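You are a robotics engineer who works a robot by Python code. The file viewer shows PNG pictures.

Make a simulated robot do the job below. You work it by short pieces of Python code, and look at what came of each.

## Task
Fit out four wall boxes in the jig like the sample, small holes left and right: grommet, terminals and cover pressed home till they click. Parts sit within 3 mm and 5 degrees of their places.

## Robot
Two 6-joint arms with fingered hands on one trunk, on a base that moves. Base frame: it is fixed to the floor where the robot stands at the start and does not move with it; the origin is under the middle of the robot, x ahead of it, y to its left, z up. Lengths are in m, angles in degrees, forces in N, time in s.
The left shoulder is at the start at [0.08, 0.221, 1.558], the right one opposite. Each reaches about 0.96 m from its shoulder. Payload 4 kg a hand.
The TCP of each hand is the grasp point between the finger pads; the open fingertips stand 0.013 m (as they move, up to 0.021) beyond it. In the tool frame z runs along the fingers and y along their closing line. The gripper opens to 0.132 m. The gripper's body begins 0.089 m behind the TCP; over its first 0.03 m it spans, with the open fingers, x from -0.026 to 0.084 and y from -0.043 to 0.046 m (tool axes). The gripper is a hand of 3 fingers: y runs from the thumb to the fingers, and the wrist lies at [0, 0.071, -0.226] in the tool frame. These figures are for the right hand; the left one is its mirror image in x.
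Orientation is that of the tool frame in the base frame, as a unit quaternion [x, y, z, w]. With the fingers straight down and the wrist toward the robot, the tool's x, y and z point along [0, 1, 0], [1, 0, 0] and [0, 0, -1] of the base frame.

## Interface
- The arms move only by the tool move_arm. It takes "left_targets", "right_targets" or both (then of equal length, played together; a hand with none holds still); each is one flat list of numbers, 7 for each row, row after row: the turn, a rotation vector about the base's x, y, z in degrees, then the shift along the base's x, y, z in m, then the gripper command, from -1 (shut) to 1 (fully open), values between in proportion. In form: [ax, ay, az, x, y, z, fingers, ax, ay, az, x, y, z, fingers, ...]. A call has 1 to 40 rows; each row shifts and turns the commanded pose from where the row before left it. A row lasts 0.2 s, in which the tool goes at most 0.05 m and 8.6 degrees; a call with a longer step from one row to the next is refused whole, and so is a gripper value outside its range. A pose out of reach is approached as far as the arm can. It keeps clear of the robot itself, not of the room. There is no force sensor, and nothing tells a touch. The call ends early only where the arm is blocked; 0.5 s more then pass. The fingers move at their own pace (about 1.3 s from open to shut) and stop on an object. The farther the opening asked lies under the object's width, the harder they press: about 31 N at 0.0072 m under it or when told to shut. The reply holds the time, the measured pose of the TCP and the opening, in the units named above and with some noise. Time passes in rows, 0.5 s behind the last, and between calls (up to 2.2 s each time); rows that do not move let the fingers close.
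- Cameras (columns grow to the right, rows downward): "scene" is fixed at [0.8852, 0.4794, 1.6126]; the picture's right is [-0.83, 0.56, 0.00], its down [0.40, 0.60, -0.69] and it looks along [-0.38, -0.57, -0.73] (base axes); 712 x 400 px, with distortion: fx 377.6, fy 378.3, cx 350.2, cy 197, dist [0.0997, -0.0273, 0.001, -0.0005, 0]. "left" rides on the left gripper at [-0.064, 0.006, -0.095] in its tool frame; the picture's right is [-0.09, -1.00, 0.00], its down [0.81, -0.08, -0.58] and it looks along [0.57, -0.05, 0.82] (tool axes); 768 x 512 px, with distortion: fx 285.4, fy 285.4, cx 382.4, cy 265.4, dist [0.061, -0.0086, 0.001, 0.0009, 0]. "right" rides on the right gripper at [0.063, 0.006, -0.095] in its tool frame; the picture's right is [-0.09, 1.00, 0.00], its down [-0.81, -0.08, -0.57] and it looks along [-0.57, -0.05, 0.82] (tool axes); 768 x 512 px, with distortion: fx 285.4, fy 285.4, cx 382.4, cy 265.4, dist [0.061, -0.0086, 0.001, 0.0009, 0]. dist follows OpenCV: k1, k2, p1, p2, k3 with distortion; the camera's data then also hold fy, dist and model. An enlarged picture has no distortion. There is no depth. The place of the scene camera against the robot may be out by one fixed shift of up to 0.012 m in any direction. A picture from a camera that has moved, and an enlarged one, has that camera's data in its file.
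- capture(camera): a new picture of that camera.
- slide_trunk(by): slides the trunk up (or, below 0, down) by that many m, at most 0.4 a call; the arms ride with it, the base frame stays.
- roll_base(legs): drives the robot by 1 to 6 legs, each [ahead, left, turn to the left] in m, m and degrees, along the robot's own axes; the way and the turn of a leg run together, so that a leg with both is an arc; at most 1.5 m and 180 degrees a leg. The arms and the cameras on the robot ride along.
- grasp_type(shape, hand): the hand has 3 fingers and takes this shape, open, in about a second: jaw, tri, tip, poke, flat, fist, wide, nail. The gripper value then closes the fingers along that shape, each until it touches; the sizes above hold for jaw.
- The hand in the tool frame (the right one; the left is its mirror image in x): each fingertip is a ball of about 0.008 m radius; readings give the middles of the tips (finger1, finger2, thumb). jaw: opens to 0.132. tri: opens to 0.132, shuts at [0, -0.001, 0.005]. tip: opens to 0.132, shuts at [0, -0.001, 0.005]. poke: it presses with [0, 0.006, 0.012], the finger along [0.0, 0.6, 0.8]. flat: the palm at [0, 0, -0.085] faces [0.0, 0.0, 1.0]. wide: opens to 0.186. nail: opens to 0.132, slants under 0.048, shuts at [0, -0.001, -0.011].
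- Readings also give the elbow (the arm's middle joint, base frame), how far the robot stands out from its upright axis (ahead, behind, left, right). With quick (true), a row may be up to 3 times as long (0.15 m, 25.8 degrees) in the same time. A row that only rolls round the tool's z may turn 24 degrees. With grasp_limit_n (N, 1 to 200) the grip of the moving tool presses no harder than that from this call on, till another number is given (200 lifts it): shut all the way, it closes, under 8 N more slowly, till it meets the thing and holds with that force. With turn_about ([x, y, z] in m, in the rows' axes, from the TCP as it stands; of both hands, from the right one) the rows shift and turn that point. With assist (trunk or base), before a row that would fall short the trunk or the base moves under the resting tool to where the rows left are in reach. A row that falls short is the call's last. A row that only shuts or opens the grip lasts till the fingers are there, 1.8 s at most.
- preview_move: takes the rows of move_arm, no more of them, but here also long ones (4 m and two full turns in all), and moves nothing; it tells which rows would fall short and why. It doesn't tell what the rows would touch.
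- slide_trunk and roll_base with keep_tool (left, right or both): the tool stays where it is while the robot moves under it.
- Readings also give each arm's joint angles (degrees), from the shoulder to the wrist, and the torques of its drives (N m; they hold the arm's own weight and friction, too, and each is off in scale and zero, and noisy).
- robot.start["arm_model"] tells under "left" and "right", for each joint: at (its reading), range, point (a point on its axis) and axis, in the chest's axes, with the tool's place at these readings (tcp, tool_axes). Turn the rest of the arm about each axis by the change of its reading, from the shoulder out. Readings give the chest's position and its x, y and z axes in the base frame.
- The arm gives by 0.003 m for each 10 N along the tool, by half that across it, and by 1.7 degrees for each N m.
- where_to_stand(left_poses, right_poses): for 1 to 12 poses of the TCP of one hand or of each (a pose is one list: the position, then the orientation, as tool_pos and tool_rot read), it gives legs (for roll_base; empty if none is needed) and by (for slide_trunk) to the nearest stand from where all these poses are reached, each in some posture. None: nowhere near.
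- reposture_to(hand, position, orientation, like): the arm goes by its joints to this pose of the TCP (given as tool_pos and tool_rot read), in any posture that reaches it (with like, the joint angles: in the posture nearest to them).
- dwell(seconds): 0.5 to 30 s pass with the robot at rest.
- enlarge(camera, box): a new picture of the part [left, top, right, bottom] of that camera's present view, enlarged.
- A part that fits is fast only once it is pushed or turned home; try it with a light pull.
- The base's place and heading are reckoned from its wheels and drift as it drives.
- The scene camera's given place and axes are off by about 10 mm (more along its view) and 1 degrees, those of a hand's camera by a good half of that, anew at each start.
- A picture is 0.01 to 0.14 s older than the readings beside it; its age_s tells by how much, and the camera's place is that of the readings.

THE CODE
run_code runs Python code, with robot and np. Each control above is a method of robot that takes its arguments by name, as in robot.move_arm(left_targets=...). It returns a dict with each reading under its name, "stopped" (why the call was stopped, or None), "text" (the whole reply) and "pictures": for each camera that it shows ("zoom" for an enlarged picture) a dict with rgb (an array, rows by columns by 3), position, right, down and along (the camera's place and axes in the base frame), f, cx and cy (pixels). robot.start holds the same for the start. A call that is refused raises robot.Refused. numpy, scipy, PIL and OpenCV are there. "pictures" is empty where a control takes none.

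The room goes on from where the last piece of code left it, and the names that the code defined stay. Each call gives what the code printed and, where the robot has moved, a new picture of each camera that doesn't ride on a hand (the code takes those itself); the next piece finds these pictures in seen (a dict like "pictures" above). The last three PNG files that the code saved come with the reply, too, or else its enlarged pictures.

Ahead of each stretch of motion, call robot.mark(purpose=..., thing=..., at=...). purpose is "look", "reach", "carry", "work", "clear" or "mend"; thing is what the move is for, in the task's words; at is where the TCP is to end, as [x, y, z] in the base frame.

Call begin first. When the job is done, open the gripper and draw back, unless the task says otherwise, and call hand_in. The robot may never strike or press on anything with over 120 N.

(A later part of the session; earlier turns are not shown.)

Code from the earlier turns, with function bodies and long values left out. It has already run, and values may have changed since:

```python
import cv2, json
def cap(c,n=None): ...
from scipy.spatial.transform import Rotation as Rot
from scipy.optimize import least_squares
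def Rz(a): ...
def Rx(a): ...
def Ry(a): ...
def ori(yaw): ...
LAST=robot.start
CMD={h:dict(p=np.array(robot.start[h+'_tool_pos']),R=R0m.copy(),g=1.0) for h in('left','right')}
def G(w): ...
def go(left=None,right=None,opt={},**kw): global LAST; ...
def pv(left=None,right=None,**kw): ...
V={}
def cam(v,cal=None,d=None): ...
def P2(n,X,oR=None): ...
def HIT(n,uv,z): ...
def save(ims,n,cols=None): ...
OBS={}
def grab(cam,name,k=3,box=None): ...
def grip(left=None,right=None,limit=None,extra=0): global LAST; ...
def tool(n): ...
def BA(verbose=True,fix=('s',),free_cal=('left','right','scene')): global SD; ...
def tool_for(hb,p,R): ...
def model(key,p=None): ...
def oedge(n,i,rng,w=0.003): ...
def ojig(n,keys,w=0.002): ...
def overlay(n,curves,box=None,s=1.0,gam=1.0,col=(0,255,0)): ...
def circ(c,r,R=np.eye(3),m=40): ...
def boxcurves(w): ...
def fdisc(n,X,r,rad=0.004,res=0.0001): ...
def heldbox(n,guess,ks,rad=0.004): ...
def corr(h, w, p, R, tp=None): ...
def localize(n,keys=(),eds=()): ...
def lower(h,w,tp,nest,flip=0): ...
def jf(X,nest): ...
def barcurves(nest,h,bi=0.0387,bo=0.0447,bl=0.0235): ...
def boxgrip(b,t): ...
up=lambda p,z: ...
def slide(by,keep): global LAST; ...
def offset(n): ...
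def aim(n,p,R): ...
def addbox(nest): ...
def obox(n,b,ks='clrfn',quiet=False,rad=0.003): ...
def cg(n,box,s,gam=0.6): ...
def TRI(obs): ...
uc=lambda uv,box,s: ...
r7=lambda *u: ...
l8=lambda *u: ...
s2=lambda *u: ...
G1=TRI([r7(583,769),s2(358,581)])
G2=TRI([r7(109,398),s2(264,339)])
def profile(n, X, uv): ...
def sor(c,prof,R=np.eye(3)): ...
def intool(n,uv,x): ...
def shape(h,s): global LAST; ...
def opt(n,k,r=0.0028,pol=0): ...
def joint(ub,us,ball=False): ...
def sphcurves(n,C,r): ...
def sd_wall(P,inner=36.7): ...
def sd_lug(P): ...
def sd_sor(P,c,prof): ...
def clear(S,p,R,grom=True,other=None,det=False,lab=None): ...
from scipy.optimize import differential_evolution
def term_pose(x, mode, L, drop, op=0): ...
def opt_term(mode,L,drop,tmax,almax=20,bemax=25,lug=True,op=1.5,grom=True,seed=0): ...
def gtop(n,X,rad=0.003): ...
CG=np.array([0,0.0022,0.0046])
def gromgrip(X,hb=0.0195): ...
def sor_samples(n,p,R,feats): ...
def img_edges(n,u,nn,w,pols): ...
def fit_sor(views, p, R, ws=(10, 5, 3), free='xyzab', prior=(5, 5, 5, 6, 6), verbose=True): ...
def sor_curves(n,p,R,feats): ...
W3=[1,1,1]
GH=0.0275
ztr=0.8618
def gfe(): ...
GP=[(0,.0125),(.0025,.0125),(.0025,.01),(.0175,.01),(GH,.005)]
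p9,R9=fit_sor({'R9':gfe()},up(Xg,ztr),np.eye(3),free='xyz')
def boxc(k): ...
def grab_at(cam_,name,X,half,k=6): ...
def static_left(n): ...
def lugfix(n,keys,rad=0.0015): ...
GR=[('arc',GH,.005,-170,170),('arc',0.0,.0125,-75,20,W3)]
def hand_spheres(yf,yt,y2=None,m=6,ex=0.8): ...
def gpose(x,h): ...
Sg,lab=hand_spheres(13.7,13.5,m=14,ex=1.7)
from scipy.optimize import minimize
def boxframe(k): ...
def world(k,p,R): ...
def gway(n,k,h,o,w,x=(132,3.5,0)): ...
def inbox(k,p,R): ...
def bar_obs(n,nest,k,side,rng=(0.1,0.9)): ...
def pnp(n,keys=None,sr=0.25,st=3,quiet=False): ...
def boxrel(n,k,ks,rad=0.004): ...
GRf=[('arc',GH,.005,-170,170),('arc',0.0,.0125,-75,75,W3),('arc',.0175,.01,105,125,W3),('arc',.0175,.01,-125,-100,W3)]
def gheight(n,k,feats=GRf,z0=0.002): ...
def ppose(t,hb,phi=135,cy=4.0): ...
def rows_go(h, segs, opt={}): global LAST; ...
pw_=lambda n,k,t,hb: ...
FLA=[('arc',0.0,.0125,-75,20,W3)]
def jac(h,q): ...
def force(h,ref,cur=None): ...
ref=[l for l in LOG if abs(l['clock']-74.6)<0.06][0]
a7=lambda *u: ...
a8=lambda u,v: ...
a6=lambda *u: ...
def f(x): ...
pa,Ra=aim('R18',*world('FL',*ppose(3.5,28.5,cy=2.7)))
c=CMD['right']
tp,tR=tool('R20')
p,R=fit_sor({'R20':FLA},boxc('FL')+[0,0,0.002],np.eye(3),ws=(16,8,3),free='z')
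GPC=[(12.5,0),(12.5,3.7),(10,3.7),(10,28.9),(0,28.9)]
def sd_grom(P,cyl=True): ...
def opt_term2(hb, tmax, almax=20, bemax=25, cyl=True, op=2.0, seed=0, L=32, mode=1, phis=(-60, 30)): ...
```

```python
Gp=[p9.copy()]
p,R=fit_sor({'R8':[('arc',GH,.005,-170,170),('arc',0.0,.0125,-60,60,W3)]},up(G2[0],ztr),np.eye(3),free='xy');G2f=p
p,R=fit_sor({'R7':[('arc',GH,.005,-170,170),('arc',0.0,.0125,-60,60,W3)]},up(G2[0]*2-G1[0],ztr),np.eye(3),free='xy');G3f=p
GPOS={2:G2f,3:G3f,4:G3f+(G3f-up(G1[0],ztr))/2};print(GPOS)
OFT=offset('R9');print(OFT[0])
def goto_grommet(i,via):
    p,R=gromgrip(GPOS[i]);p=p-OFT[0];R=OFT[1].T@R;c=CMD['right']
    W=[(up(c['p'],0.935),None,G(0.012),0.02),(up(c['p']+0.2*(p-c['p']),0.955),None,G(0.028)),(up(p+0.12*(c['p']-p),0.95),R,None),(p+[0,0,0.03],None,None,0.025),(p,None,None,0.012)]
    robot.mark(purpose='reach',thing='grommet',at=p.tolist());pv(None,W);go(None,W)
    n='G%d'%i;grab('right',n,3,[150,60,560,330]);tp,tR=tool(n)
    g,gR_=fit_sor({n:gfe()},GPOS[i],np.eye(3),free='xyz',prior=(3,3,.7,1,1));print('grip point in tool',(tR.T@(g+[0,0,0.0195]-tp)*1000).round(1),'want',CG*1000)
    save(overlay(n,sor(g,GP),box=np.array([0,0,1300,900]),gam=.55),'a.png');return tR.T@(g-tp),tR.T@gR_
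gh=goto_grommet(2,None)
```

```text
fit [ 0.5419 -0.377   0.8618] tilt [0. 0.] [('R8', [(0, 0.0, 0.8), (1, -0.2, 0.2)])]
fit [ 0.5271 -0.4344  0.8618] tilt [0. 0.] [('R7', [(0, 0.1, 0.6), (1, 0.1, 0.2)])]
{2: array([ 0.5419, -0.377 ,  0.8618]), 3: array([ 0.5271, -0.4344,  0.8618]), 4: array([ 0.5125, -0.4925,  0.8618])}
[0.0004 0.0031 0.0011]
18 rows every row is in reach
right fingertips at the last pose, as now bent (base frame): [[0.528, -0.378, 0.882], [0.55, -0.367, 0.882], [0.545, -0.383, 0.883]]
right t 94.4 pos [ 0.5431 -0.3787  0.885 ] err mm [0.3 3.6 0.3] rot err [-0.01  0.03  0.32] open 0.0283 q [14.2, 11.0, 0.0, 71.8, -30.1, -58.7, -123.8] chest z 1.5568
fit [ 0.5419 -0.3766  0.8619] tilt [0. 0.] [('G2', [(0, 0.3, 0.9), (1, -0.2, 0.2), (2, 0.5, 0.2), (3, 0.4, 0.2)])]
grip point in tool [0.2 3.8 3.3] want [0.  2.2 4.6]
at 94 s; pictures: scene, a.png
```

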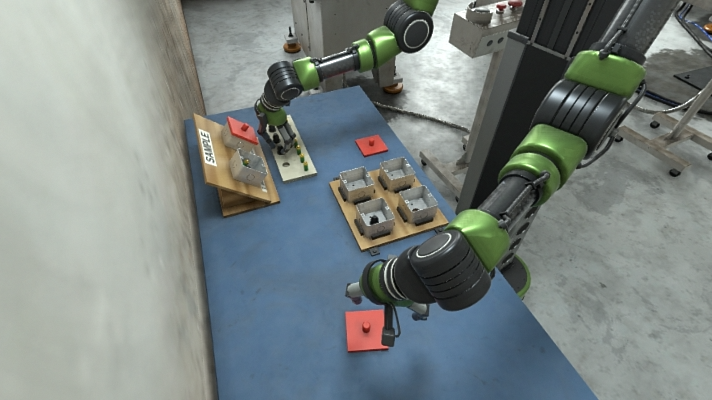

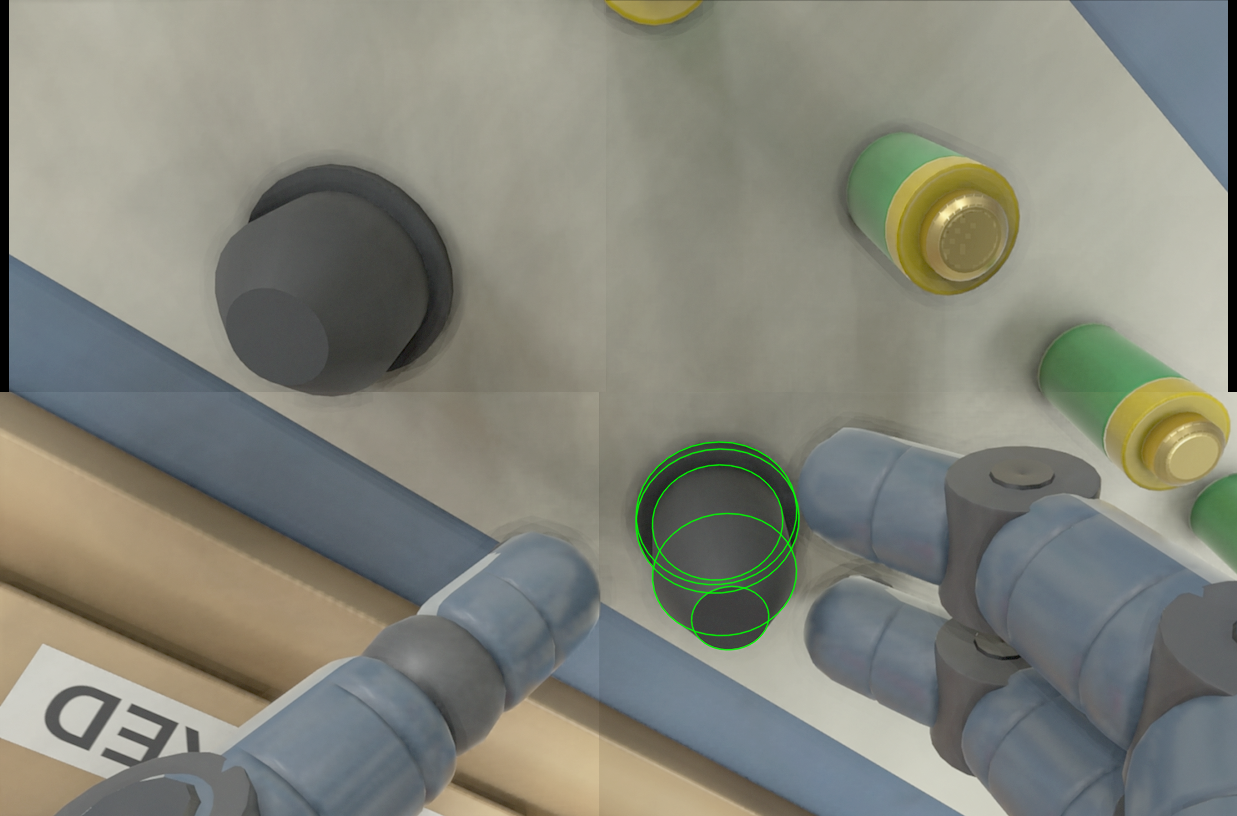

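```python
c=CMD['right'];tp,tR=tool('G2')
d=tR@(gh[0]+gh[1]@[0,0,0.0228]-CG)
rows_go('right',[(c['p']+d,None,None,1),(None,None,G(0.004),1)],opt={'grasp_limit_n':14})
grab('right','G2b',4,[290,170,480,296]);tp,tR=tool('G2b')
g,gR_=fit_sor({'G2b':GR},GPOS[2],np.eye(3),prior=(1,1,.5,3,3));gh=(tR.T@(g-tp),tR.T@gR_);print(gh[0]*1000,gh[1][:,2])
save(overlay('G2b',sor(g,GP,gR_),box=np.array([0,0,800,540]),s=1.4,gam=.55),'a.png')
```

```text
right t 95.6 pos [ 0.5416 -0.3775  0.8898] err mm [-0.3  3.6  0.4] rot err [-0.01  0.03  0.32] open 0.0115 q [14.0, 10.5, 0.0, 73.2, -29.9, -59.5, -124.1] chest z 1.5568
   tips [[0.0118, 0.0129, 0.0052], [-0.0117, 0.0132, 0.0056], [-0.0001, -0.0128, 0.0029]] tq [0.64, 12.54, -0.06, 7.2, -0.38, 0.19, 0.03]
fit [ 0.5419 -0.3749  0.861 ] tilt [-0.7 -3. ] [('G2b', [(0, 0.1, 1.9), (1, -0.1, 0.6)])]
[-1.0777  1.7587 28.3388] [ 0.0327  0.0148 -0.9994]
at 96 s; pictures: scene, a.png
```

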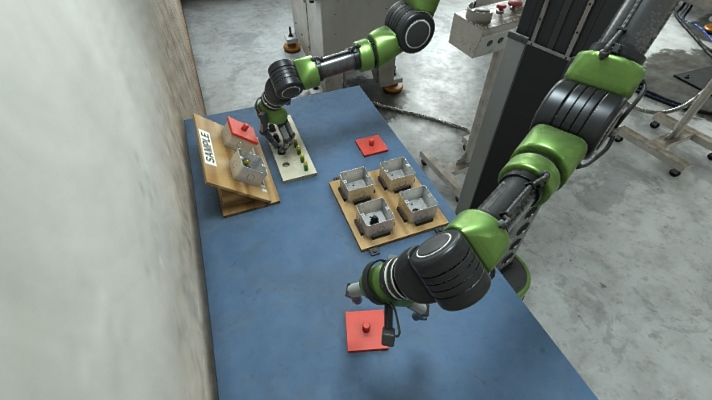

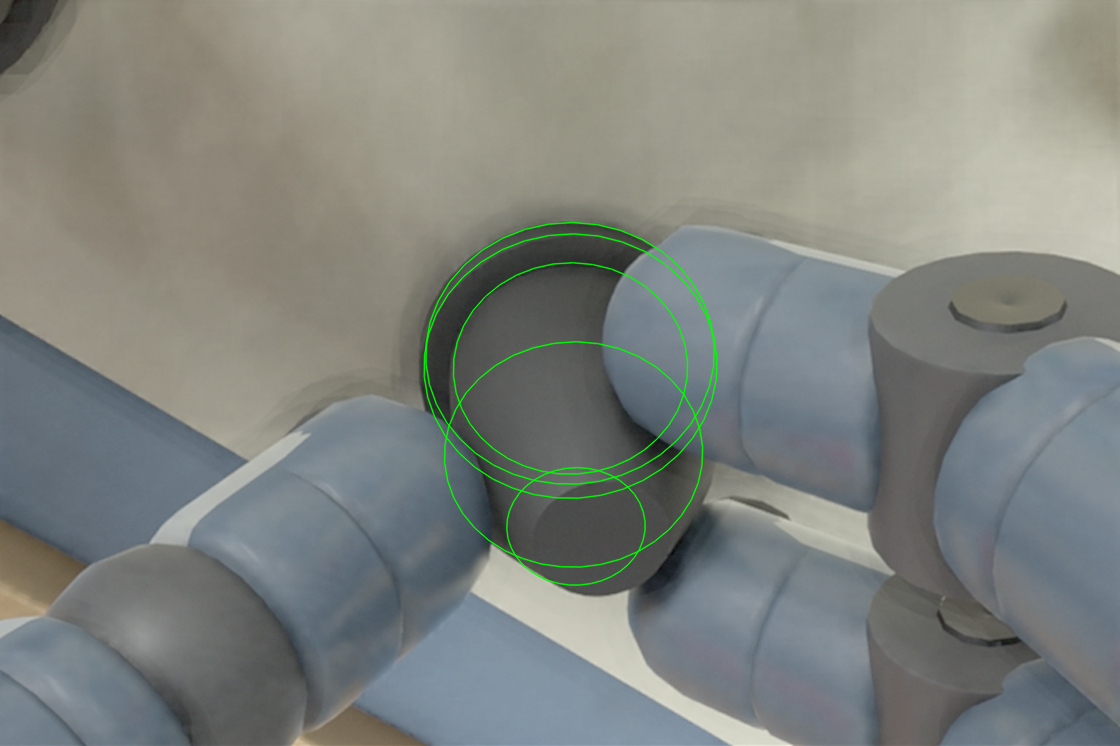

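```python
def gradimg(n):
    v=V[n]
    if '_g' not in v:
        I=cv2.GaussianBlur(np.sqrt(v['rgb'].astype(np.float32)+4)*16,(0,0),1.2);v['_g']=(cv2.Sobel(I,-1,1,0)/8,cv2.Sobel(I,-1,0,1)/8)
    return v['_g']
def search_feat(n,p,R,feats,rad=0.003,cap_=3.0):
    # best image shift of the given outline
    X,N,ids=sor_samples(n,p,R,feats);W=p+X@R.T;u=P2(n,W);tt=P2(n,W+1e-4*N[:,1]@R.T)-u;nn=np.c_[tt[:,1],-tt[:,0]];nn/=np.linalg.norm(nn,axis=1)[:,None]
    gx,gy=gradimg(n);m=int(rad*V[n]['f']/np.linalg.norm(cam(n)[0]-W.mean(0)));d=np.arange(-m,m+1);H,Wd=gx.shape[:2]
    xs=np.clip(np.round(u[:,0]).astype(int)[:,None,None]+d[None,None,:],0,Wd-1);ys=np.clip(np.round(u[:,1]).astype(int)[:,None,None]+d[None,:,None],0,H-1)
    g=np.linalg.norm(gx[ys,xs]*nn[:,0,None,None,None]+gy[ys,xs]*nn[:,1,None,None,None],axis=-1)
    S=np.minimum(g,cap_).mean(0);j,i=np.unravel_index(S.argmax(),S.shape);c=p+R@[0,0,feats[0][1]]
    return HIT(n,P2(n,c)+[d[i],d[j]],c[2]),S.max()
def init_axis(n,p,R,top,bot,rad=0.003):
    a,sa=search_feat(n,p,R,top,rad);b,sb=search_feat(n,p,R,bot,rad);z=(a-b)/np.linalg.norm(a-b)
    ax=np.cross([0,0,1],z);R2=Rot.from_rotvec(ax/max(np.linalg.norm(ax),1e-9)*np.arcsin(np.linalg.norm(ax))).as_matrix();return b-R2@[0,0,bot[0][1]],R2
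def fit_grom(n,p,R,extra={}):
    p,R=init_axis(n,p,R,GR[:1],GR[1:]);return fit_sor({n:GR,**extra},p,R,ws=(5,3,2),prior=(2,2,.4,4,4))
g,gR_=fit_grom('G2b',GPOS[2],np.eye(3));gh=(tR.T@(g-tp),tR.T@gR_);print(gh[0]*1000,gh[1][:,2])
save(overlay('G2b',sor(g,GP,gR_),box=np.array([0,0,800,540]),s=1.4,gam=.55),'a.png')
```

```text
fit [ 0.5402 -0.3785  0.8645] tilt [-0.7  6.5] [('G2b', [(0, -0.0, 1.0), (1, -0.1, 1.4)])]
[ 2.1181 -0.2867 24.7663] [-0.0505  0.1572 -0.9863]
at 96 s; pictures: a.png
```

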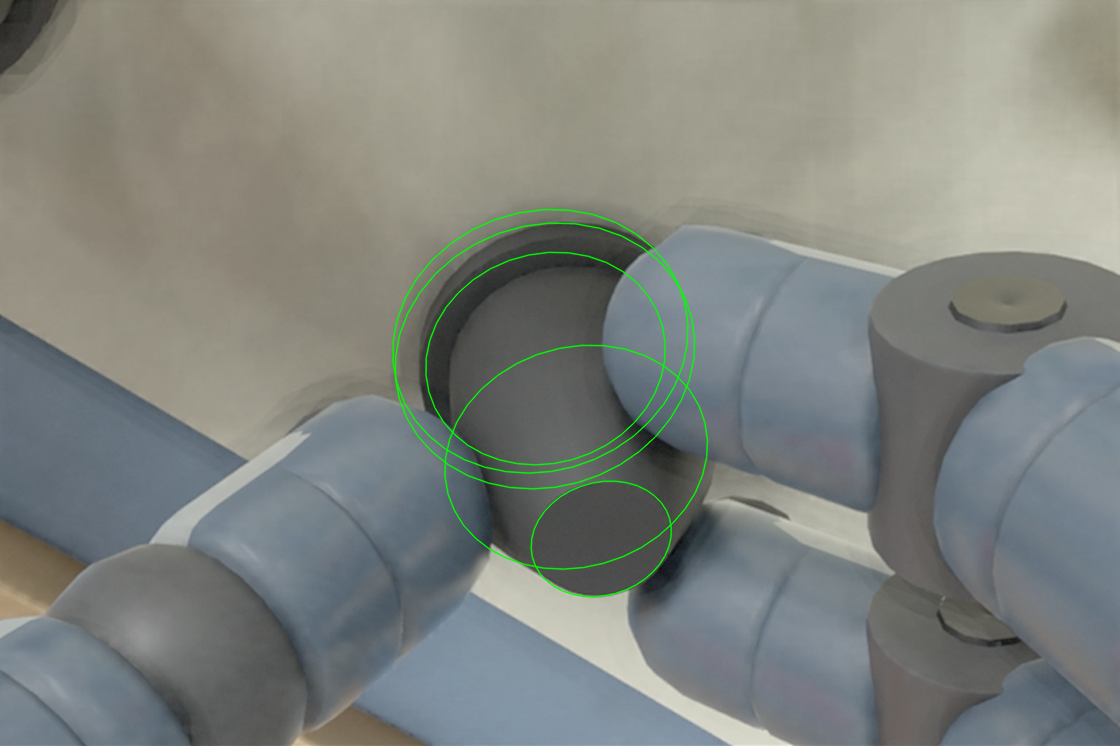

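```python
def fit_sor(views,p,R,ws=(10,5,3),free='xyzab',prior=(5,5,5,6,6),verbose=True,sig=1.5):
    p=np.array(p,float);idx=['xyzab'.index(c) for c in free];tot=np.zeros(5)
    def app(x,p,R):
        d=np.zeros(5);d[idx]=x;dR=Rot.from_rotvec(np.radians([d[3],d[4],0])).as_matrix();c=p+R@[0,0,0.018];return c+dR@(p-c)+d[:3]/1000,dR@R,d
    for w in ws:
        data=[]
        for n,feats in views.items():
            X,N,ids=sor_samples(n,p,R,feats);W=p+X@R.T;u=P2(n,W);tt=P2(n,W+1e-4*N[:,1]@R.T)-u;no=P2(n,W+1e-4*N[:,0]@R.T)-u
            nn=np.c_[tt[:,1],-tt[:,0]];nn/=np.linalg.norm(nn,axis=1)[:,None];nn*=np.sign((nn*no).sum(1))[:,None]
            d,s=img_edges(n,u,nn,w*V[n]['f']/1140*0.1/np.linalg.norm(cam(n)[0]-p)*1.0+1.5,[feats[i][5] if len(feats[i])>5 else None for i in ids]);ok=s>1.0
            data.append((n,X[ok],nn[ok],(u+nn*d[:,None])[ok],ids[ok]))
        def res(x):
            pp,RR,d=app(x,p,R);return np.concatenate([((P2(n,pp+X@RR.T)-e)*nn).sum(1) for n,X,nn,e,_ in data]),((tot+d)/np.array(prior))[idx]
        def f(x):
            r,q=res(x);return np.r_[np.sign(r)*np.sqrt(np.log1p(r*r/0.64)*0.64)/sig,q]
        s=least_squares(f,np.zeros(len(idx)));fun=res(s.x)[0];p,R,d=app(s.x,p,R);tot+=d
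    if verbose:
        k=0;out=[]
        for n,X,nn,e,ids in data:
            r=fun[k:k+len(X)];k+=len(X);out.append((n,[(int(i),round(float(np.median(r[ids==i])),1),round(float(np.std(r[ids==i])),1)) for i in np.unique(ids)]))
        print('fit',p,'tilt',np.degrees(R[:2,2]).round(1),out)
    return p,R
def init_axis(n,p,R,top,bot,rad=0.003,caps=(3,20)):
    a,sa=search_feat(n,p,R,top,rad,caps[0]);b,sb=search_feat(n,p,R,bot,rad,caps[1]);z=(a-b)/np.linalg.norm(a-b)
    ax=np.cross([0,0,1],z);R2=Rot.from_rotvec(ax/max(np.linalg.norm(ax),1e-9)*np.arcsin(np.linalg.norm(ax))).as_matrix();return b-R2@[0,0,bot[0][1]],R2
g,gR_=fit_grom('G2b',GPOS[2],np.eye(3));gh=(tR.T@(g-tp),tR.T@gR_);print(gh[0]*1000,gh[1][:,2])
save(overlay('G2b',sor(g,GP,gR_),box=np.array([200,80,700,500]),s=1.4,gam=.55),'a.png')
```

```text
fit [ 0.5415 -0.3757  0.8621] tilt [-0.7  2.4] [('G2b', [(0, -0.2, 0.8), (1, -0.1, 0.2)])]
[-0.3982  1.3578 27.2445] [-0.0145  0.0953 -0.9953]
at 96 s; pictures: a.png
```

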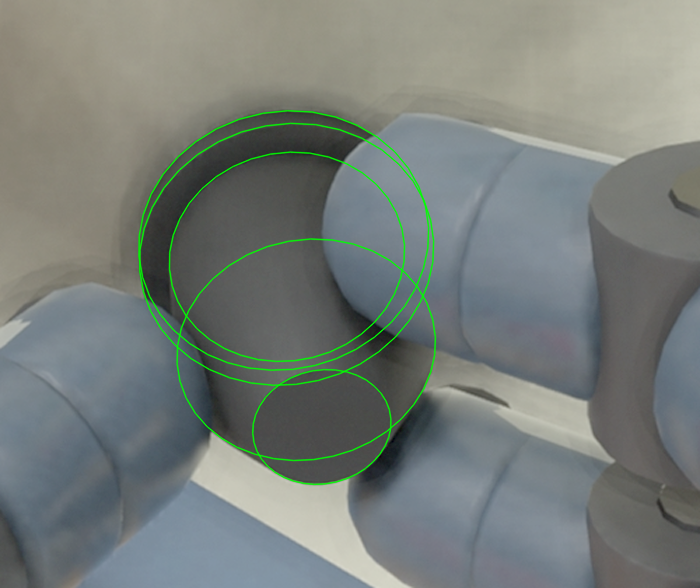

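```python
OFJ=(np.array([-0.0005,0.0037,0.0009]),offset('R11')[1])
def part_pose(k,hold,tipz,xy,h,R_box):
    # tool pose (world) that puts the part's tip at (xy,h) in box k, with the tool turned R_box in the box frame
    tip=(hold[0]+hold[1]@[0,0,tipz])*1000;return world(k,np.array([xy[0],xy[1],h])-R_box@tip,R_box)
def cmdof(off,p,R): return p-off[0],off[1].T@R
def carry_grommet(k,hold,t=7):
    Rb=ori(135)@Rx(-t);p,R=cmdof(OFJ,*part_pose(k,hold,-0.0065,(0,0),24,Rb));c=CMD['right']
    W=[(c['p']+[0,0,0.016],None,None,0.008),(c['p']+[-0.005,0.01,0.06],None,None,0.025),(up(c['p']+0.35*(p-c['p']),0.968),None,None),(up(p+0.06*(c['p']-p),0.966),R,None),(p+[0,0,0.03],None,None,0.02),(p,None,None,0.015)]
    robot.mark(purpose='carry',thing='grommet',at=p.tolist());pv(None,W);go(None,W)
def meas_grommet(n,k,hold,ks='rfn',left=True):
    grab('right',n,3,[200,90,600,400]);boxrel(n,k,ks);tp,tR=tool(n);g0=(tp+tR@hold[0],tR@hold[1]);ex={}
    if left:
        grab_at('left',n+'L',g0[0]+[0,0,0.01],34);static_left(n+'L');V[n+'L']['cx']+=1.5;V[n+'L']['cy']-=1.5;ex={n+'L':[('arc',GH,.005,-170,170)]}
    g,gR_=fit_grom(n,*g0)
    ims=[overlay(n,sor(g,GP,gR_)+boxcurves(boxframe(k)),s=1.1,gam=.5)]
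    if left: ims.append(np.ascontiguousarray(overlay(n+'L',sor(g,GP,gR_)+boxcurves(boxframe(k))[3:6],s=1.8,gam=.6)[::-1,::-1]))
    save(ims,'a.png');hold=(tR.T@(g-tp),tR.T@gR_)
    print('hold',(hold[0]*1000).round(1),hold[1][:,2],'stem',inbox(k,g-0.0065*gR_[:,2],gR_)[0].round(1),'wall',round(clear(Sg,*inbox(k,tp,tR),grom=False,det=True,lab=lab)['wall'][0]-1.4,1));return hold
Sg,lab=hand_spheres(13.2,13.0,m=14,ex=1.7)
carry_grommet('FR',gh);gh=meas_grommet('G2c','FR',gh,'crfn')
```

```text
16 rows every row is in reach
right fingertips at the last pose, as now bent (base frame): [[0.433, -0.107, 0.915], [0.454, -0.095, 0.915], [0.457, -0.123, 0.914]]
right t 99.5 pos [ 0.451  -0.1121  0.9188] err mm [-0.2  4.6  1.2] rot err [-0.02  0.18 -0.05] open 0.0038 q [-22.4, -0.8, 0.0, 92.3, -32.4, -86.7, -97.8] chest z 1.5575
G2c pose corr (base) mm [0.6 0.4 0.5] deg [ 0.02  0.03 -0.05] cost 0.5
offset [0.8 3.4 1. ]
fit [ 0.4536 -0.1089  0.8917] tilt [-10.7  -5.4] [('G2c', [(0, 0.1, 1.2), (1, 0.0, 1.3)])]
hold [-3.7 -0.5 27.1] [ 0.2085  0.1372 -0.9683] stem [ 6.1  1.9 24.3] wall 11.6
at 99 s; pictures: scene, a.png
```

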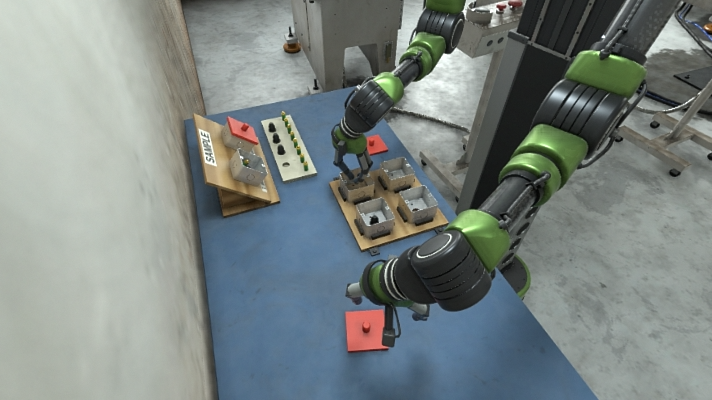

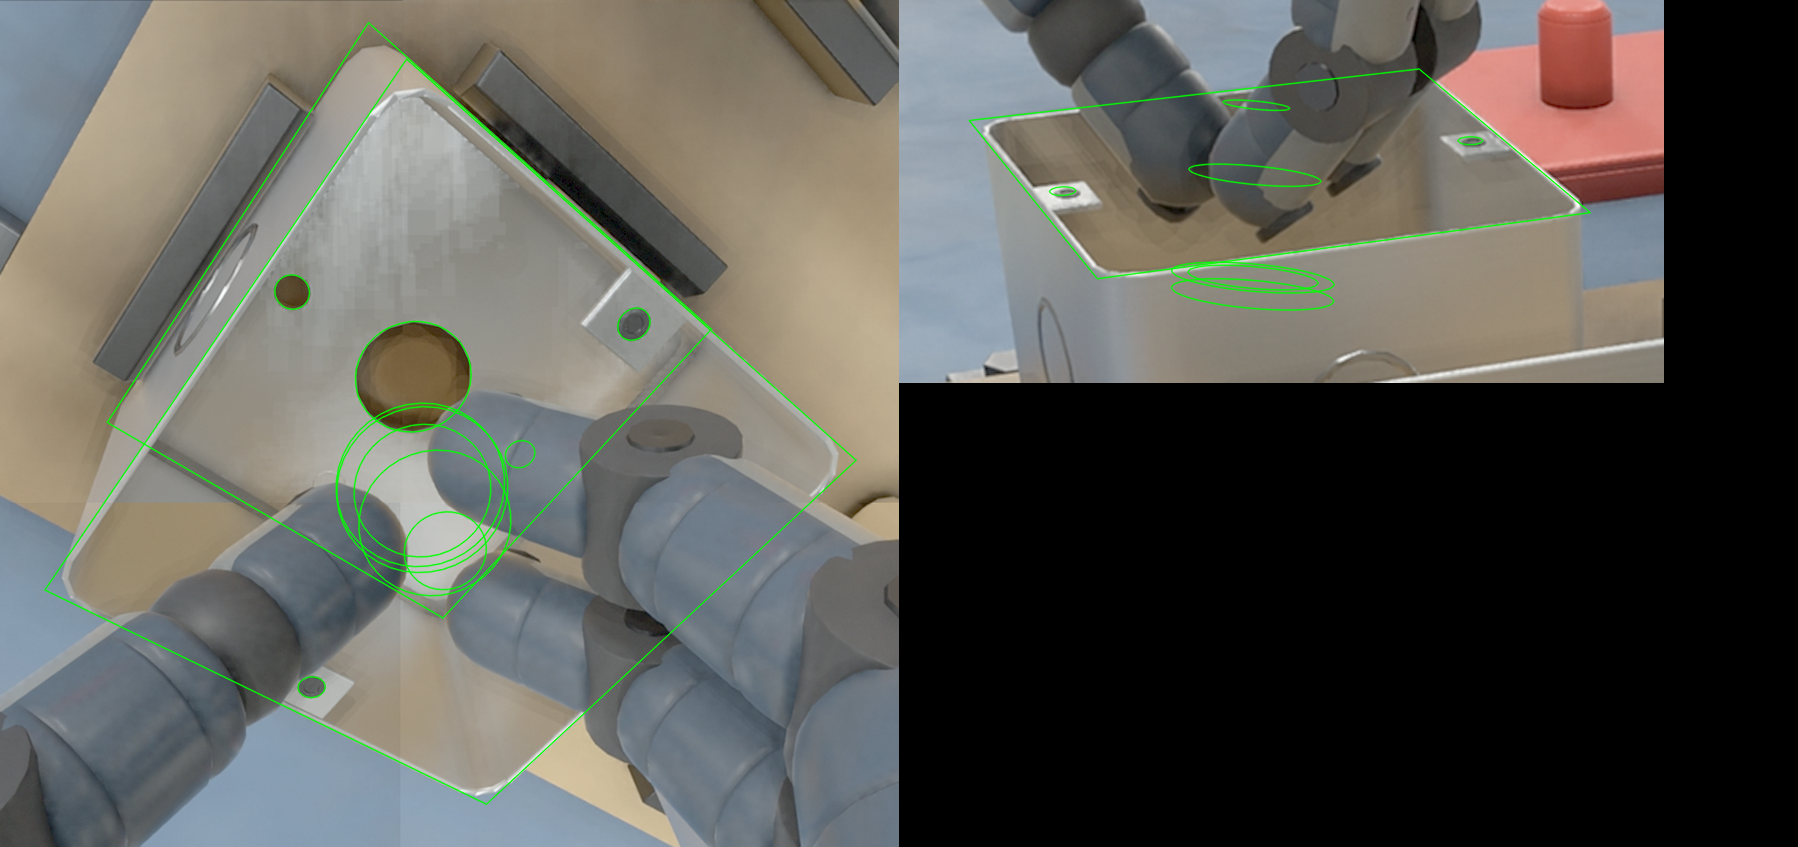

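```python
grab('scene','S4',5,[250,100,400,200]);save(overlay('S4',sor(GPOS[2],GP)+sor(GPOS[3],GP)+sor(GPOS[4],GP),box=np.array([0,0,900,560]),s=1.6),'a.png')
```

```text
at 99 s; pictures: a.png
```

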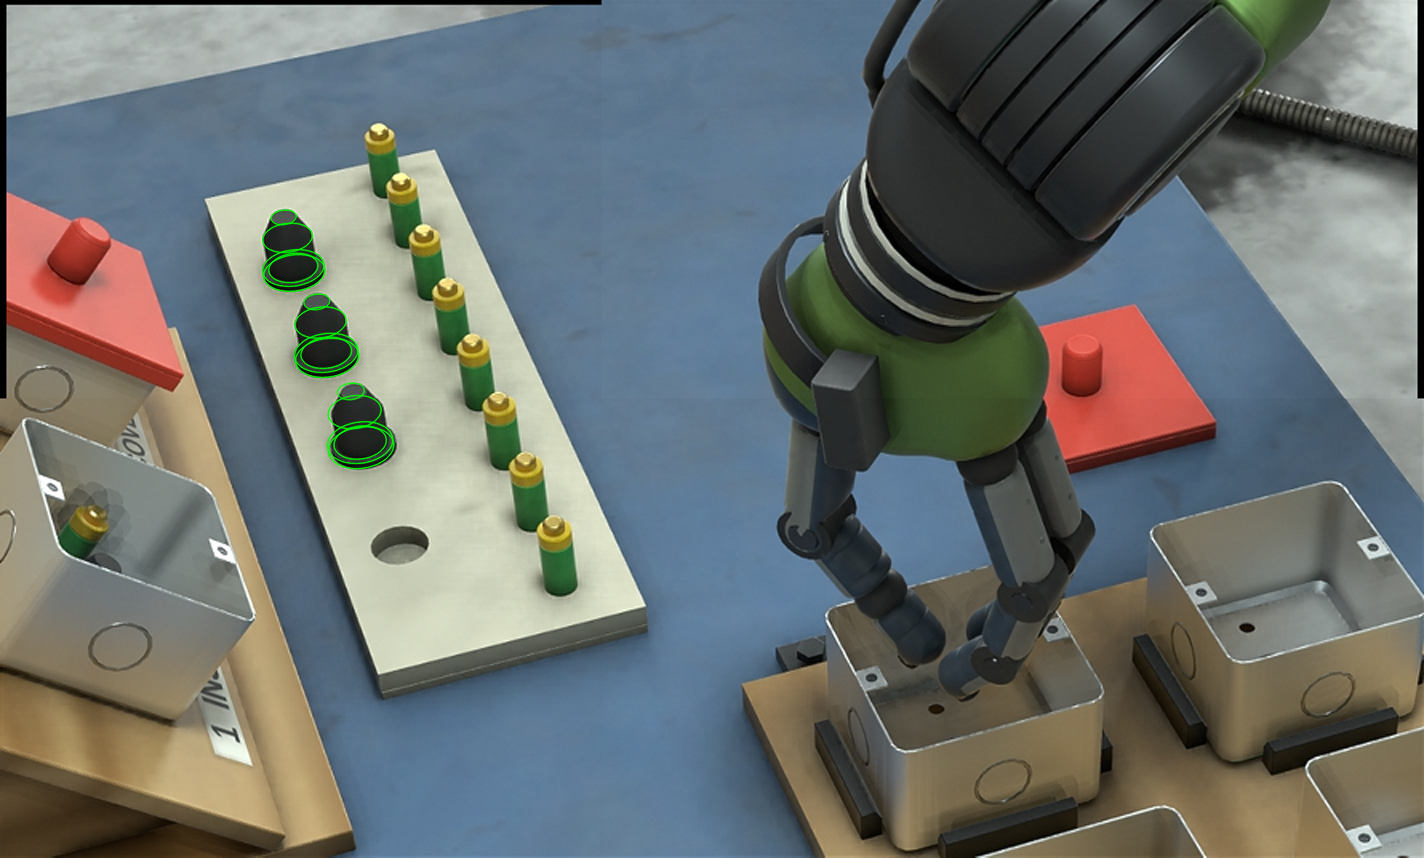

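```python
OFT=(np.array([0.0009,0.0024,0.0002]),offset('G2')[1])
def goto_grommet(i,purpose='reach'):
    p,R=gromgrip(GPOS[i],0.0185);p=p-OFT[0];R=OFT[1].T@R;c=CMD['right']
    W=[(up(c['p'],0.935),None,G(0.012),0.02),(up(c['p']+0.2*(p-c['p']),0.955),None,G(0.028)),(up(p+0.12*(c['p']-p),0.95),R,None),(p+[0,0,0.03],None,None,0.025),(p,None,None,0.012)]
    robot.mark(purpose=purpose,thing='grommet',at=p.tolist());pv(None,W);go(None,W)
    n='G%d'%i;grab('right',n,3,[260,160,510,320]);tp,tR=tool(n)
    g,gR_=init_axis(n,GPOS[i],np.eye(3),GR[:1],GR[1:]);g,gR_=fit_sor({n:gfe()},g,np.eye(3),free='xyz',prior=(3,3,.7,1,1));e=tR.T@(g+[0,0,0.0185]-tp)*1000;print('grip point in tool',e.round(1),'want',CG*1000)
    if np.abs(e-CG*1000).max()>1.7: save(overlay(n,sor(g,GP),s=2,gam=.55),'a.png');return None
    grip(None,G(0.004),limit=14)
    n+='b';grab('right',n,4,[290,170,480,296]);tp,tR=tool(n);g,gR_=fit_grom(n,g,np.eye(3));hold=(tR.T@(g-tp),tR.T@gR_);print(hold[0]*1000,hold[1][:,2])
    save(overlay(n,sor(g,GP,gR_),box=np.array([200,80,700,500]),s=1.4,gam=.55),'a.png');return hold
gh=goto_grommet(2,'mend')
```

```text
14 rows every row is in reach
right fingertips at the last pose, as now bent (base frame): [[0.526, -0.375, 0.881], [0.547, -0.363, 0.881], [0.547, -0.387, 0.881]]
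right t 102.6 pos [ 0.5415 -0.3781  0.8854] err mm [-0.7  3.4  0.8] rot err [ 0.11  0.13 -0.03] open 0.0281 q [13.9, 10.8, 0.0, 72.0, -30.4, -59.2, -123.2] chest z 1.5567
fit [ 0.5413 -0.3766  0.8616] tilt [0. 0.] [('G2', [(0, 0.4, 0.8), (1, -0.2, 0.2), (2, 0.4, 0.1), (3, 0.6, 0.2)])]
grip point in tool [-0.2  2.5  4.4] want [0.  2.2 4.6]
right t 104.3 pos [ 0.5411 -0.378   0.8852] err mm [-1.1  3.5  0.6] rot err [ 0.11  0.13 -0.03] open 0.0123 q [13.9, 10.8, 0.0, 72.0, -30.5, -59.2, -123.2] chest z 1.5567
[[0.0118, 0.014, 0.0043], [-0.0128, 0.0157, 0.0043], [0.0001, -0.0116, 0.0026]]
fit [ 0.5414 -0.376   0.862 ] tilt [-1.9  4.1] [('G2b', [(0, -0.2, 0.6), (1, -0.1, 0.8)])]
[-0.906   1.7494 22.2605] [-0.0062  0.1307 -0.9914]
at 104 s; pictures: scene, a.png
```

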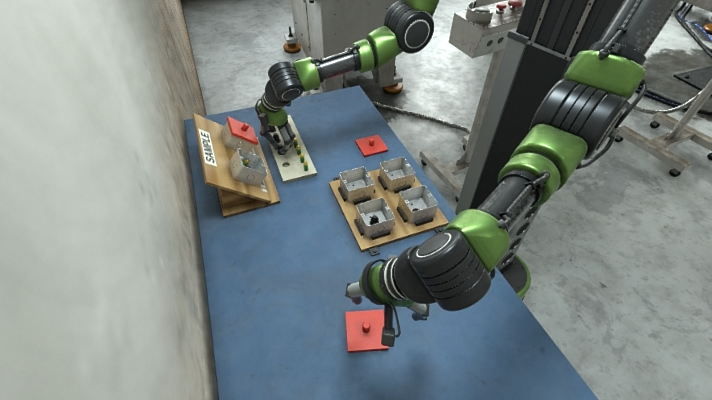

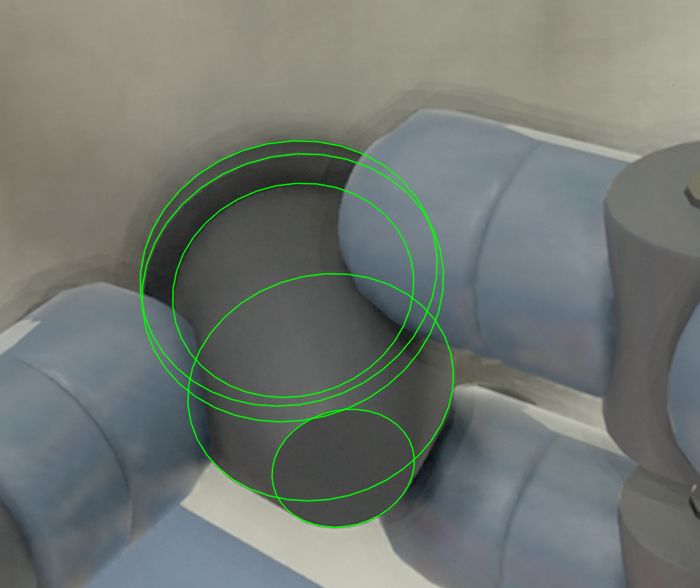

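```python
def carry_grommet(k,hold,t=7):
    Rb=ori(135)@Rx(-t);p,R=cmdof(OFJ,*part_pose(k,hold,-0.0065,(0,0),24,Rb));c=CMD['right']
    robot.mark(purpose='carry',thing='grommet',at=p.tolist())
    rows_go('right',[(c['p']+[0,0,0.014],None,None,3)]);u=cap('right');save(u['rgb'][150:330,260:520].copy(),'a.png')
    if LAST['right_opening']<0.009: print('LOST');return False
    W=[(c['p']+[-0.005,0.01,0.06],None,None,0.025),(up(c['p']+0.35*(p-c['p']),0.965),None,None),(up(p+0.06*(c['p']-p),0.962),R,None),(p+[0,0,0.03],None,None,0.02),(p,None,None,0.015)]
    go(None,W);return True
Sg,lab=hand_spheres(14.5,12.5,m=14,ex=1.7)
if carry_grommet('FR',gh): gh=meas_grommet('G2c','FR',gh,'crfn')
```

```text
right t 105.4 pos [ 0.5412 -0.3774  0.8992] err mm [-1.   4.1  0.6] rot err [ 0.11  0.13 -0.03] open 0.0113 q [13.9, 10.1, 0.0, 75.3, -29.7, -61.4, -124.7] chest z 1.5567
   tips [[0.0118, 0.014, 0.0043], [-0.0124, 0.0142, 0.0049], [-0.0002, -0.011, 0.0033]] tq [0.92, 12.67, 0.14, 8.04, -0.25, 0.07, 0.02]
right t 108.6 pos [ 0.4485 -0.1126  0.9144] err mm [-2.   4.   1.8] rot err [-0.07 -0.07 -0.21] open 0.0113 q [-22.6, -1.2, 0.0, 91.8, -32.7, -86.0, -97.0] chest z 1.5584
G2c pose corr (base) mm [-0.5  0.1  0.2] deg [-0.01  0.02  0.01] cost 0.3
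offset [-1.1  2.7  0.9]
fit [ 0.4475 -0.1091  0.8919] tilt [ 1.6 -1.4] [('G2c', [(0, -0.1, 0.5), (1, -0.1, 0.4)])]
hold [-0.9  2.4 22.1] [-0.0117  0.0885 -0.996 ] stem [-1.  -0.5 24.2] wall 7.4
at 109 s; pictures: scene, a.png
```

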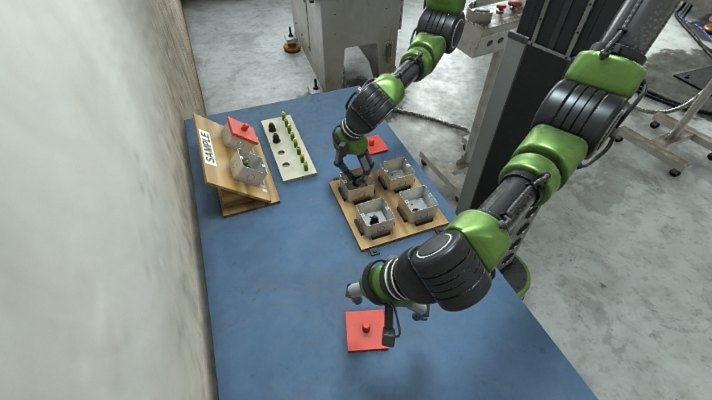

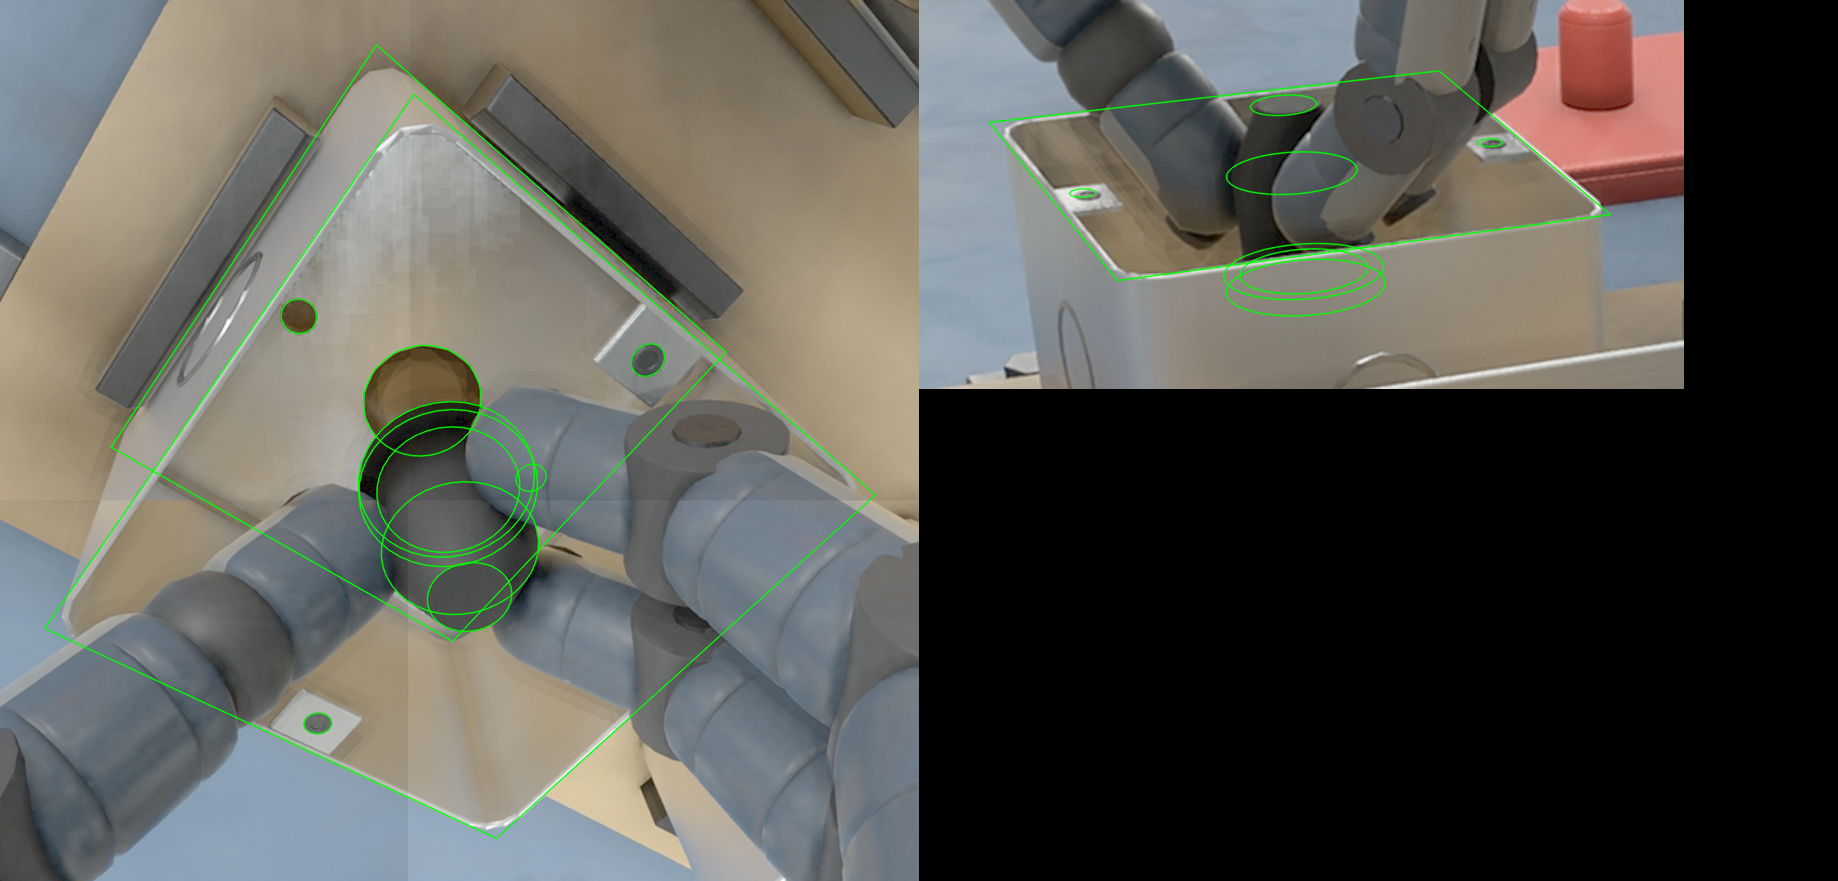

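```python
So,_=hand_spheres(16.2,17.2,m=14,ex=0.8)
def release_pose(k,hold):
    tip=(hold[0]-0.0065*hold[1][:,2])*1000
    def cl(x,h):
        R=ori(x[0])@Rx(-x[1])@Ry(x[2]);P=np.array([0,0,h])-R@tip+So[:,:3]@R.T;return (sd_wall(P)-So[:,3]).min()-1.4
    for h in np.arange(6,16,0.5):
        r=minimize(lambda x:-cl(x,h)+0.01*abs(x[2]),[135,6,0],method='Nelder-Mead',options=dict(xatol=.1,fatol=.02,initial_simplex=[[135,6,0],[137,6,0],[135,8,0],[135,6,1.5]]))
        if -r.fun>-0.3: break
    R=ori(r.x[0])@Rx(-r.x[1])@Ry(r.x[2]);print('release at',h,r.x.round(1),'part tilt',np.degrees((R@hold[1])[:2,2]).round(1));return h,R
def lower_grommet(n,k,hold):
    h,Rb=release_pose(k,hold);p,R=aim(n,*part_pose(k,hold,-0.0065,(0,0),h,Rb))
    robot.mark(purpose='carry',thing='grommet',at=p.tolist())
    go(None,[(p+[0,0,0.005],R,None,0.005),(p,None,None,0.005)]);return meas_grommet(n+'2',k,hold,'rfn',False)
gh=lower_grommet('G2c','FR',gh)
```

```text
release at 10.5 [135.    5.7   1.1] part tilt [1.7 0.8]
right t 110.1 pos [ 0.4505 -0.1112  0.9009] err mm [-1.3  4.3  1.9] rot err [-0.03 -0.09 -0.06] open 0.0113 q [-23.6, 0.0, 0.0, 88.2, -34.2, -84.9, -95.8] chest z 1.5584
G2c2 pose corr (base) mm [ 0.  -1.2  0.2] deg [-0.   -0.1   0.32] cost 2.3
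offset [-0.4  2.   1.7]
fit [ 0.4493 -0.1092  0.879 ] tilt [1.8 0.1] [('G2c2', [(0, 0.0, 0.6), (1, -0.0, 0.5)])]
hold [-0.8  2.5 22. ] [-0.0116  0.083  -0.9965] stem [ 0.8 -0.4 11.3] wall 1.0
at 110 s; pictures: scene, a.png
```

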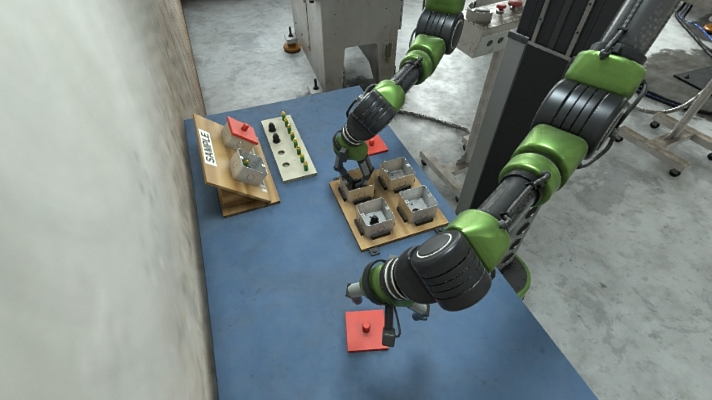

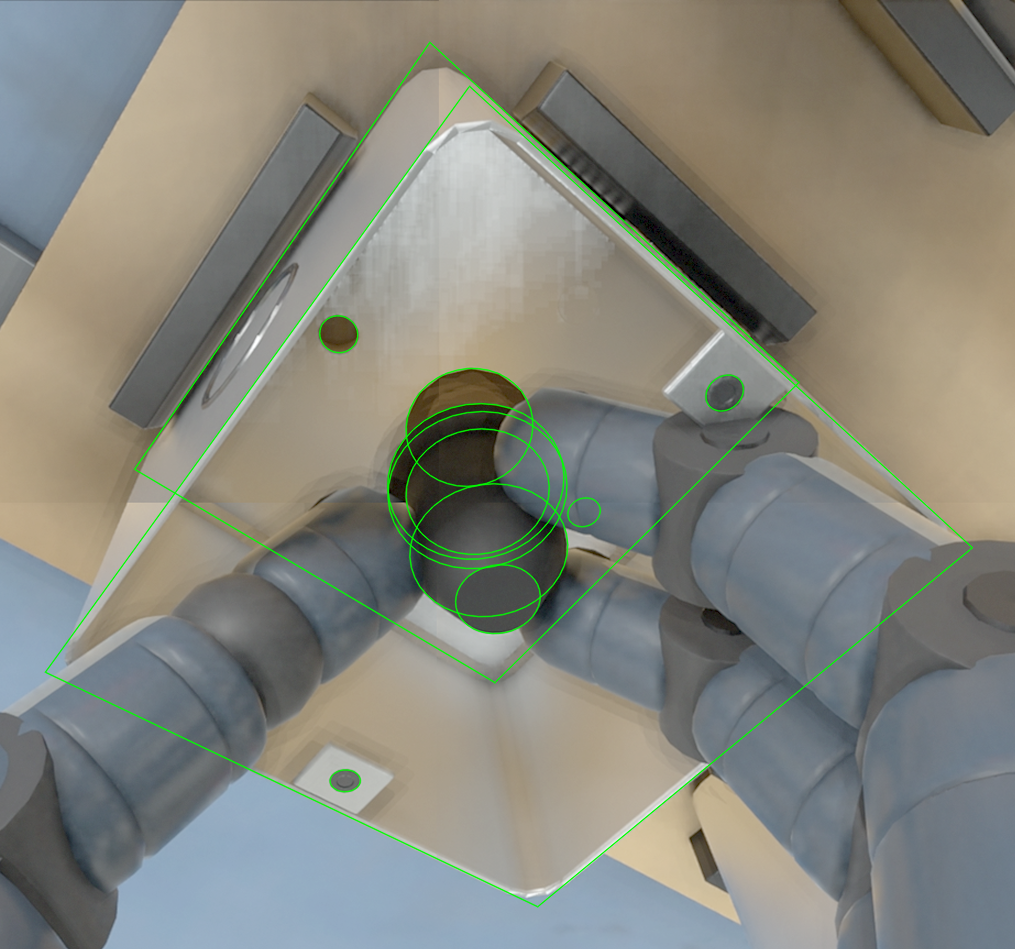

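```python
def relhold(hold):
    yg=(hold[0]+hold[1]@[0,0,0.018])[1];return (hold[0]+[0,0.7*(0.0021-yg),0],hold[1])
def lower_grommet(n,k,hold,via=True):
    h2=relhold(hold);h,Rb=release_pose(k,h2);p,R=aim(n,*part_pose(k,h2,-0.0065,(0,0),h,Rb))
    robot.mark(purpose='carry',thing='grommet',at=p.tolist())
    if via: go(None,[(p+[0,0,0.005],R,None,0.005),(p,None,None,0.005)])
    else: rows_go('right',[(p,R,None,2)])
    hold=meas_grommet(n+'2',k,hold,'rfn',False);tp,tR=tool(n+'2');h2=relhold(hold)
    st=inbox(k,tp+tR@(h2[0]-0.0065*h2[1][:,2]),tR)[0];print('stem at release',st.round(1));return hold,st
def drop_grommet(n,k):
    robot.mark(purpose='clear',thing='grommet',at=CMD['right']['p'].tolist())
    rows_go('right',[(None,None,G(0.021),1),(None,None,None,2)],opt={'grasp_limit_n':200})
    cap('right');grab('right',n,3,[200,90,600,400]);boxrel(n,k,'rfn')
    g,gR_=init_axis(n,boxc(k)+[0,0,0.0015],np.eye(3),GR[:1],GR[1:]);g,gR_=fit_sor({n:GRf},g,gR_,ws=(5,3,2),prior=(1,1,1,4,4));print('in box',inbox(k,g,gR_)[0].round(1))
    save(overlay(n,sor(g,GP,gR_)+boxcurves(boxframe(k)),s=1.1,gam=.5),'a.png');return inbox(k,g,gR_)
gh,st=lower_grommet('G2c2','FR',gh,via=False)
if np.hypot(*st[:2])<1.2: drop_grommet('G2d','FR')
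```

```text
release at 11.0 [134.9   6.8   1. ] part tilt [ 2.6 -0.3]
right t 110.9 pos [ 0.451  -0.1096  0.9014] err mm [0.3 4.7 2.7] rot err [-0.07  0.05  0.27] open 0.0113 q [-23.1, 0.1, 0.0, 88.1, -33.0, -85.1, -96.0] chest z 1.5584
   tips [[0.0118, 0.014, 0.0043], [-0.0118, 0.0139, 0.0039], [-0.0002, -0.011, 0.0033]] tq [0.46, 9.47, -0.08, 7.92, -0.15, -0.15, 0.02]
G2c22 pose corr (base) mm [-1.2 -2.2  0.1] deg [0.01 0.11 0.03] cost 1.1
offset [-0.3  1.2  1.3]
fit [ 0.4482 -0.1087  0.8785] tilt [ 2.3 -0.6] [('G2c22', [(0, 0.0, 0.7), (1, -0.1, 0.6)])]
hold [-0.9  2.3 22. ] [-0.0099  0.0922 -0.9957] stem [-0.5 -0.1 10.8] wall 0.5
stem at release [ 0.4 -1.  10.7]
right t 112.9 pos [ 0.4501 -0.1112  0.9023] err mm [-0.6  3.1  3.6] rot err [ 0.07 -0.02  0.15] open 0.0214 q [-23.0, 0.1, 0.0, 88.5, -32.9, -85.3, -96.3] chest z 1.5579
   tips [[0.0117, 0.0176, 0.0044], [-0.0118, 0.0179, 0.0037], [0.0001, -0.0157, 0.0035]] tq [-0.34, 7.21, -0.17, 5.72, 0.17, 0.09, 0.13]
G2d pose corr (base) mm [-0.5 -1.7  0.6] deg [-0.05  0.09  0.08] cost 0.8
offset [-0.2  1.   4. ]
fit [ 0.4489 -0.1082  0.8631] tilt [0.4 0.4] [('G2d', [(0, -0.1, 0.5), (1, 0.0, 0.2), (2, 0.0, 0.2), (3, -0.0, 0.4)])]
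in box [0.3 0.6 2. ]
at 113 s; pictures: scene, a.png
```

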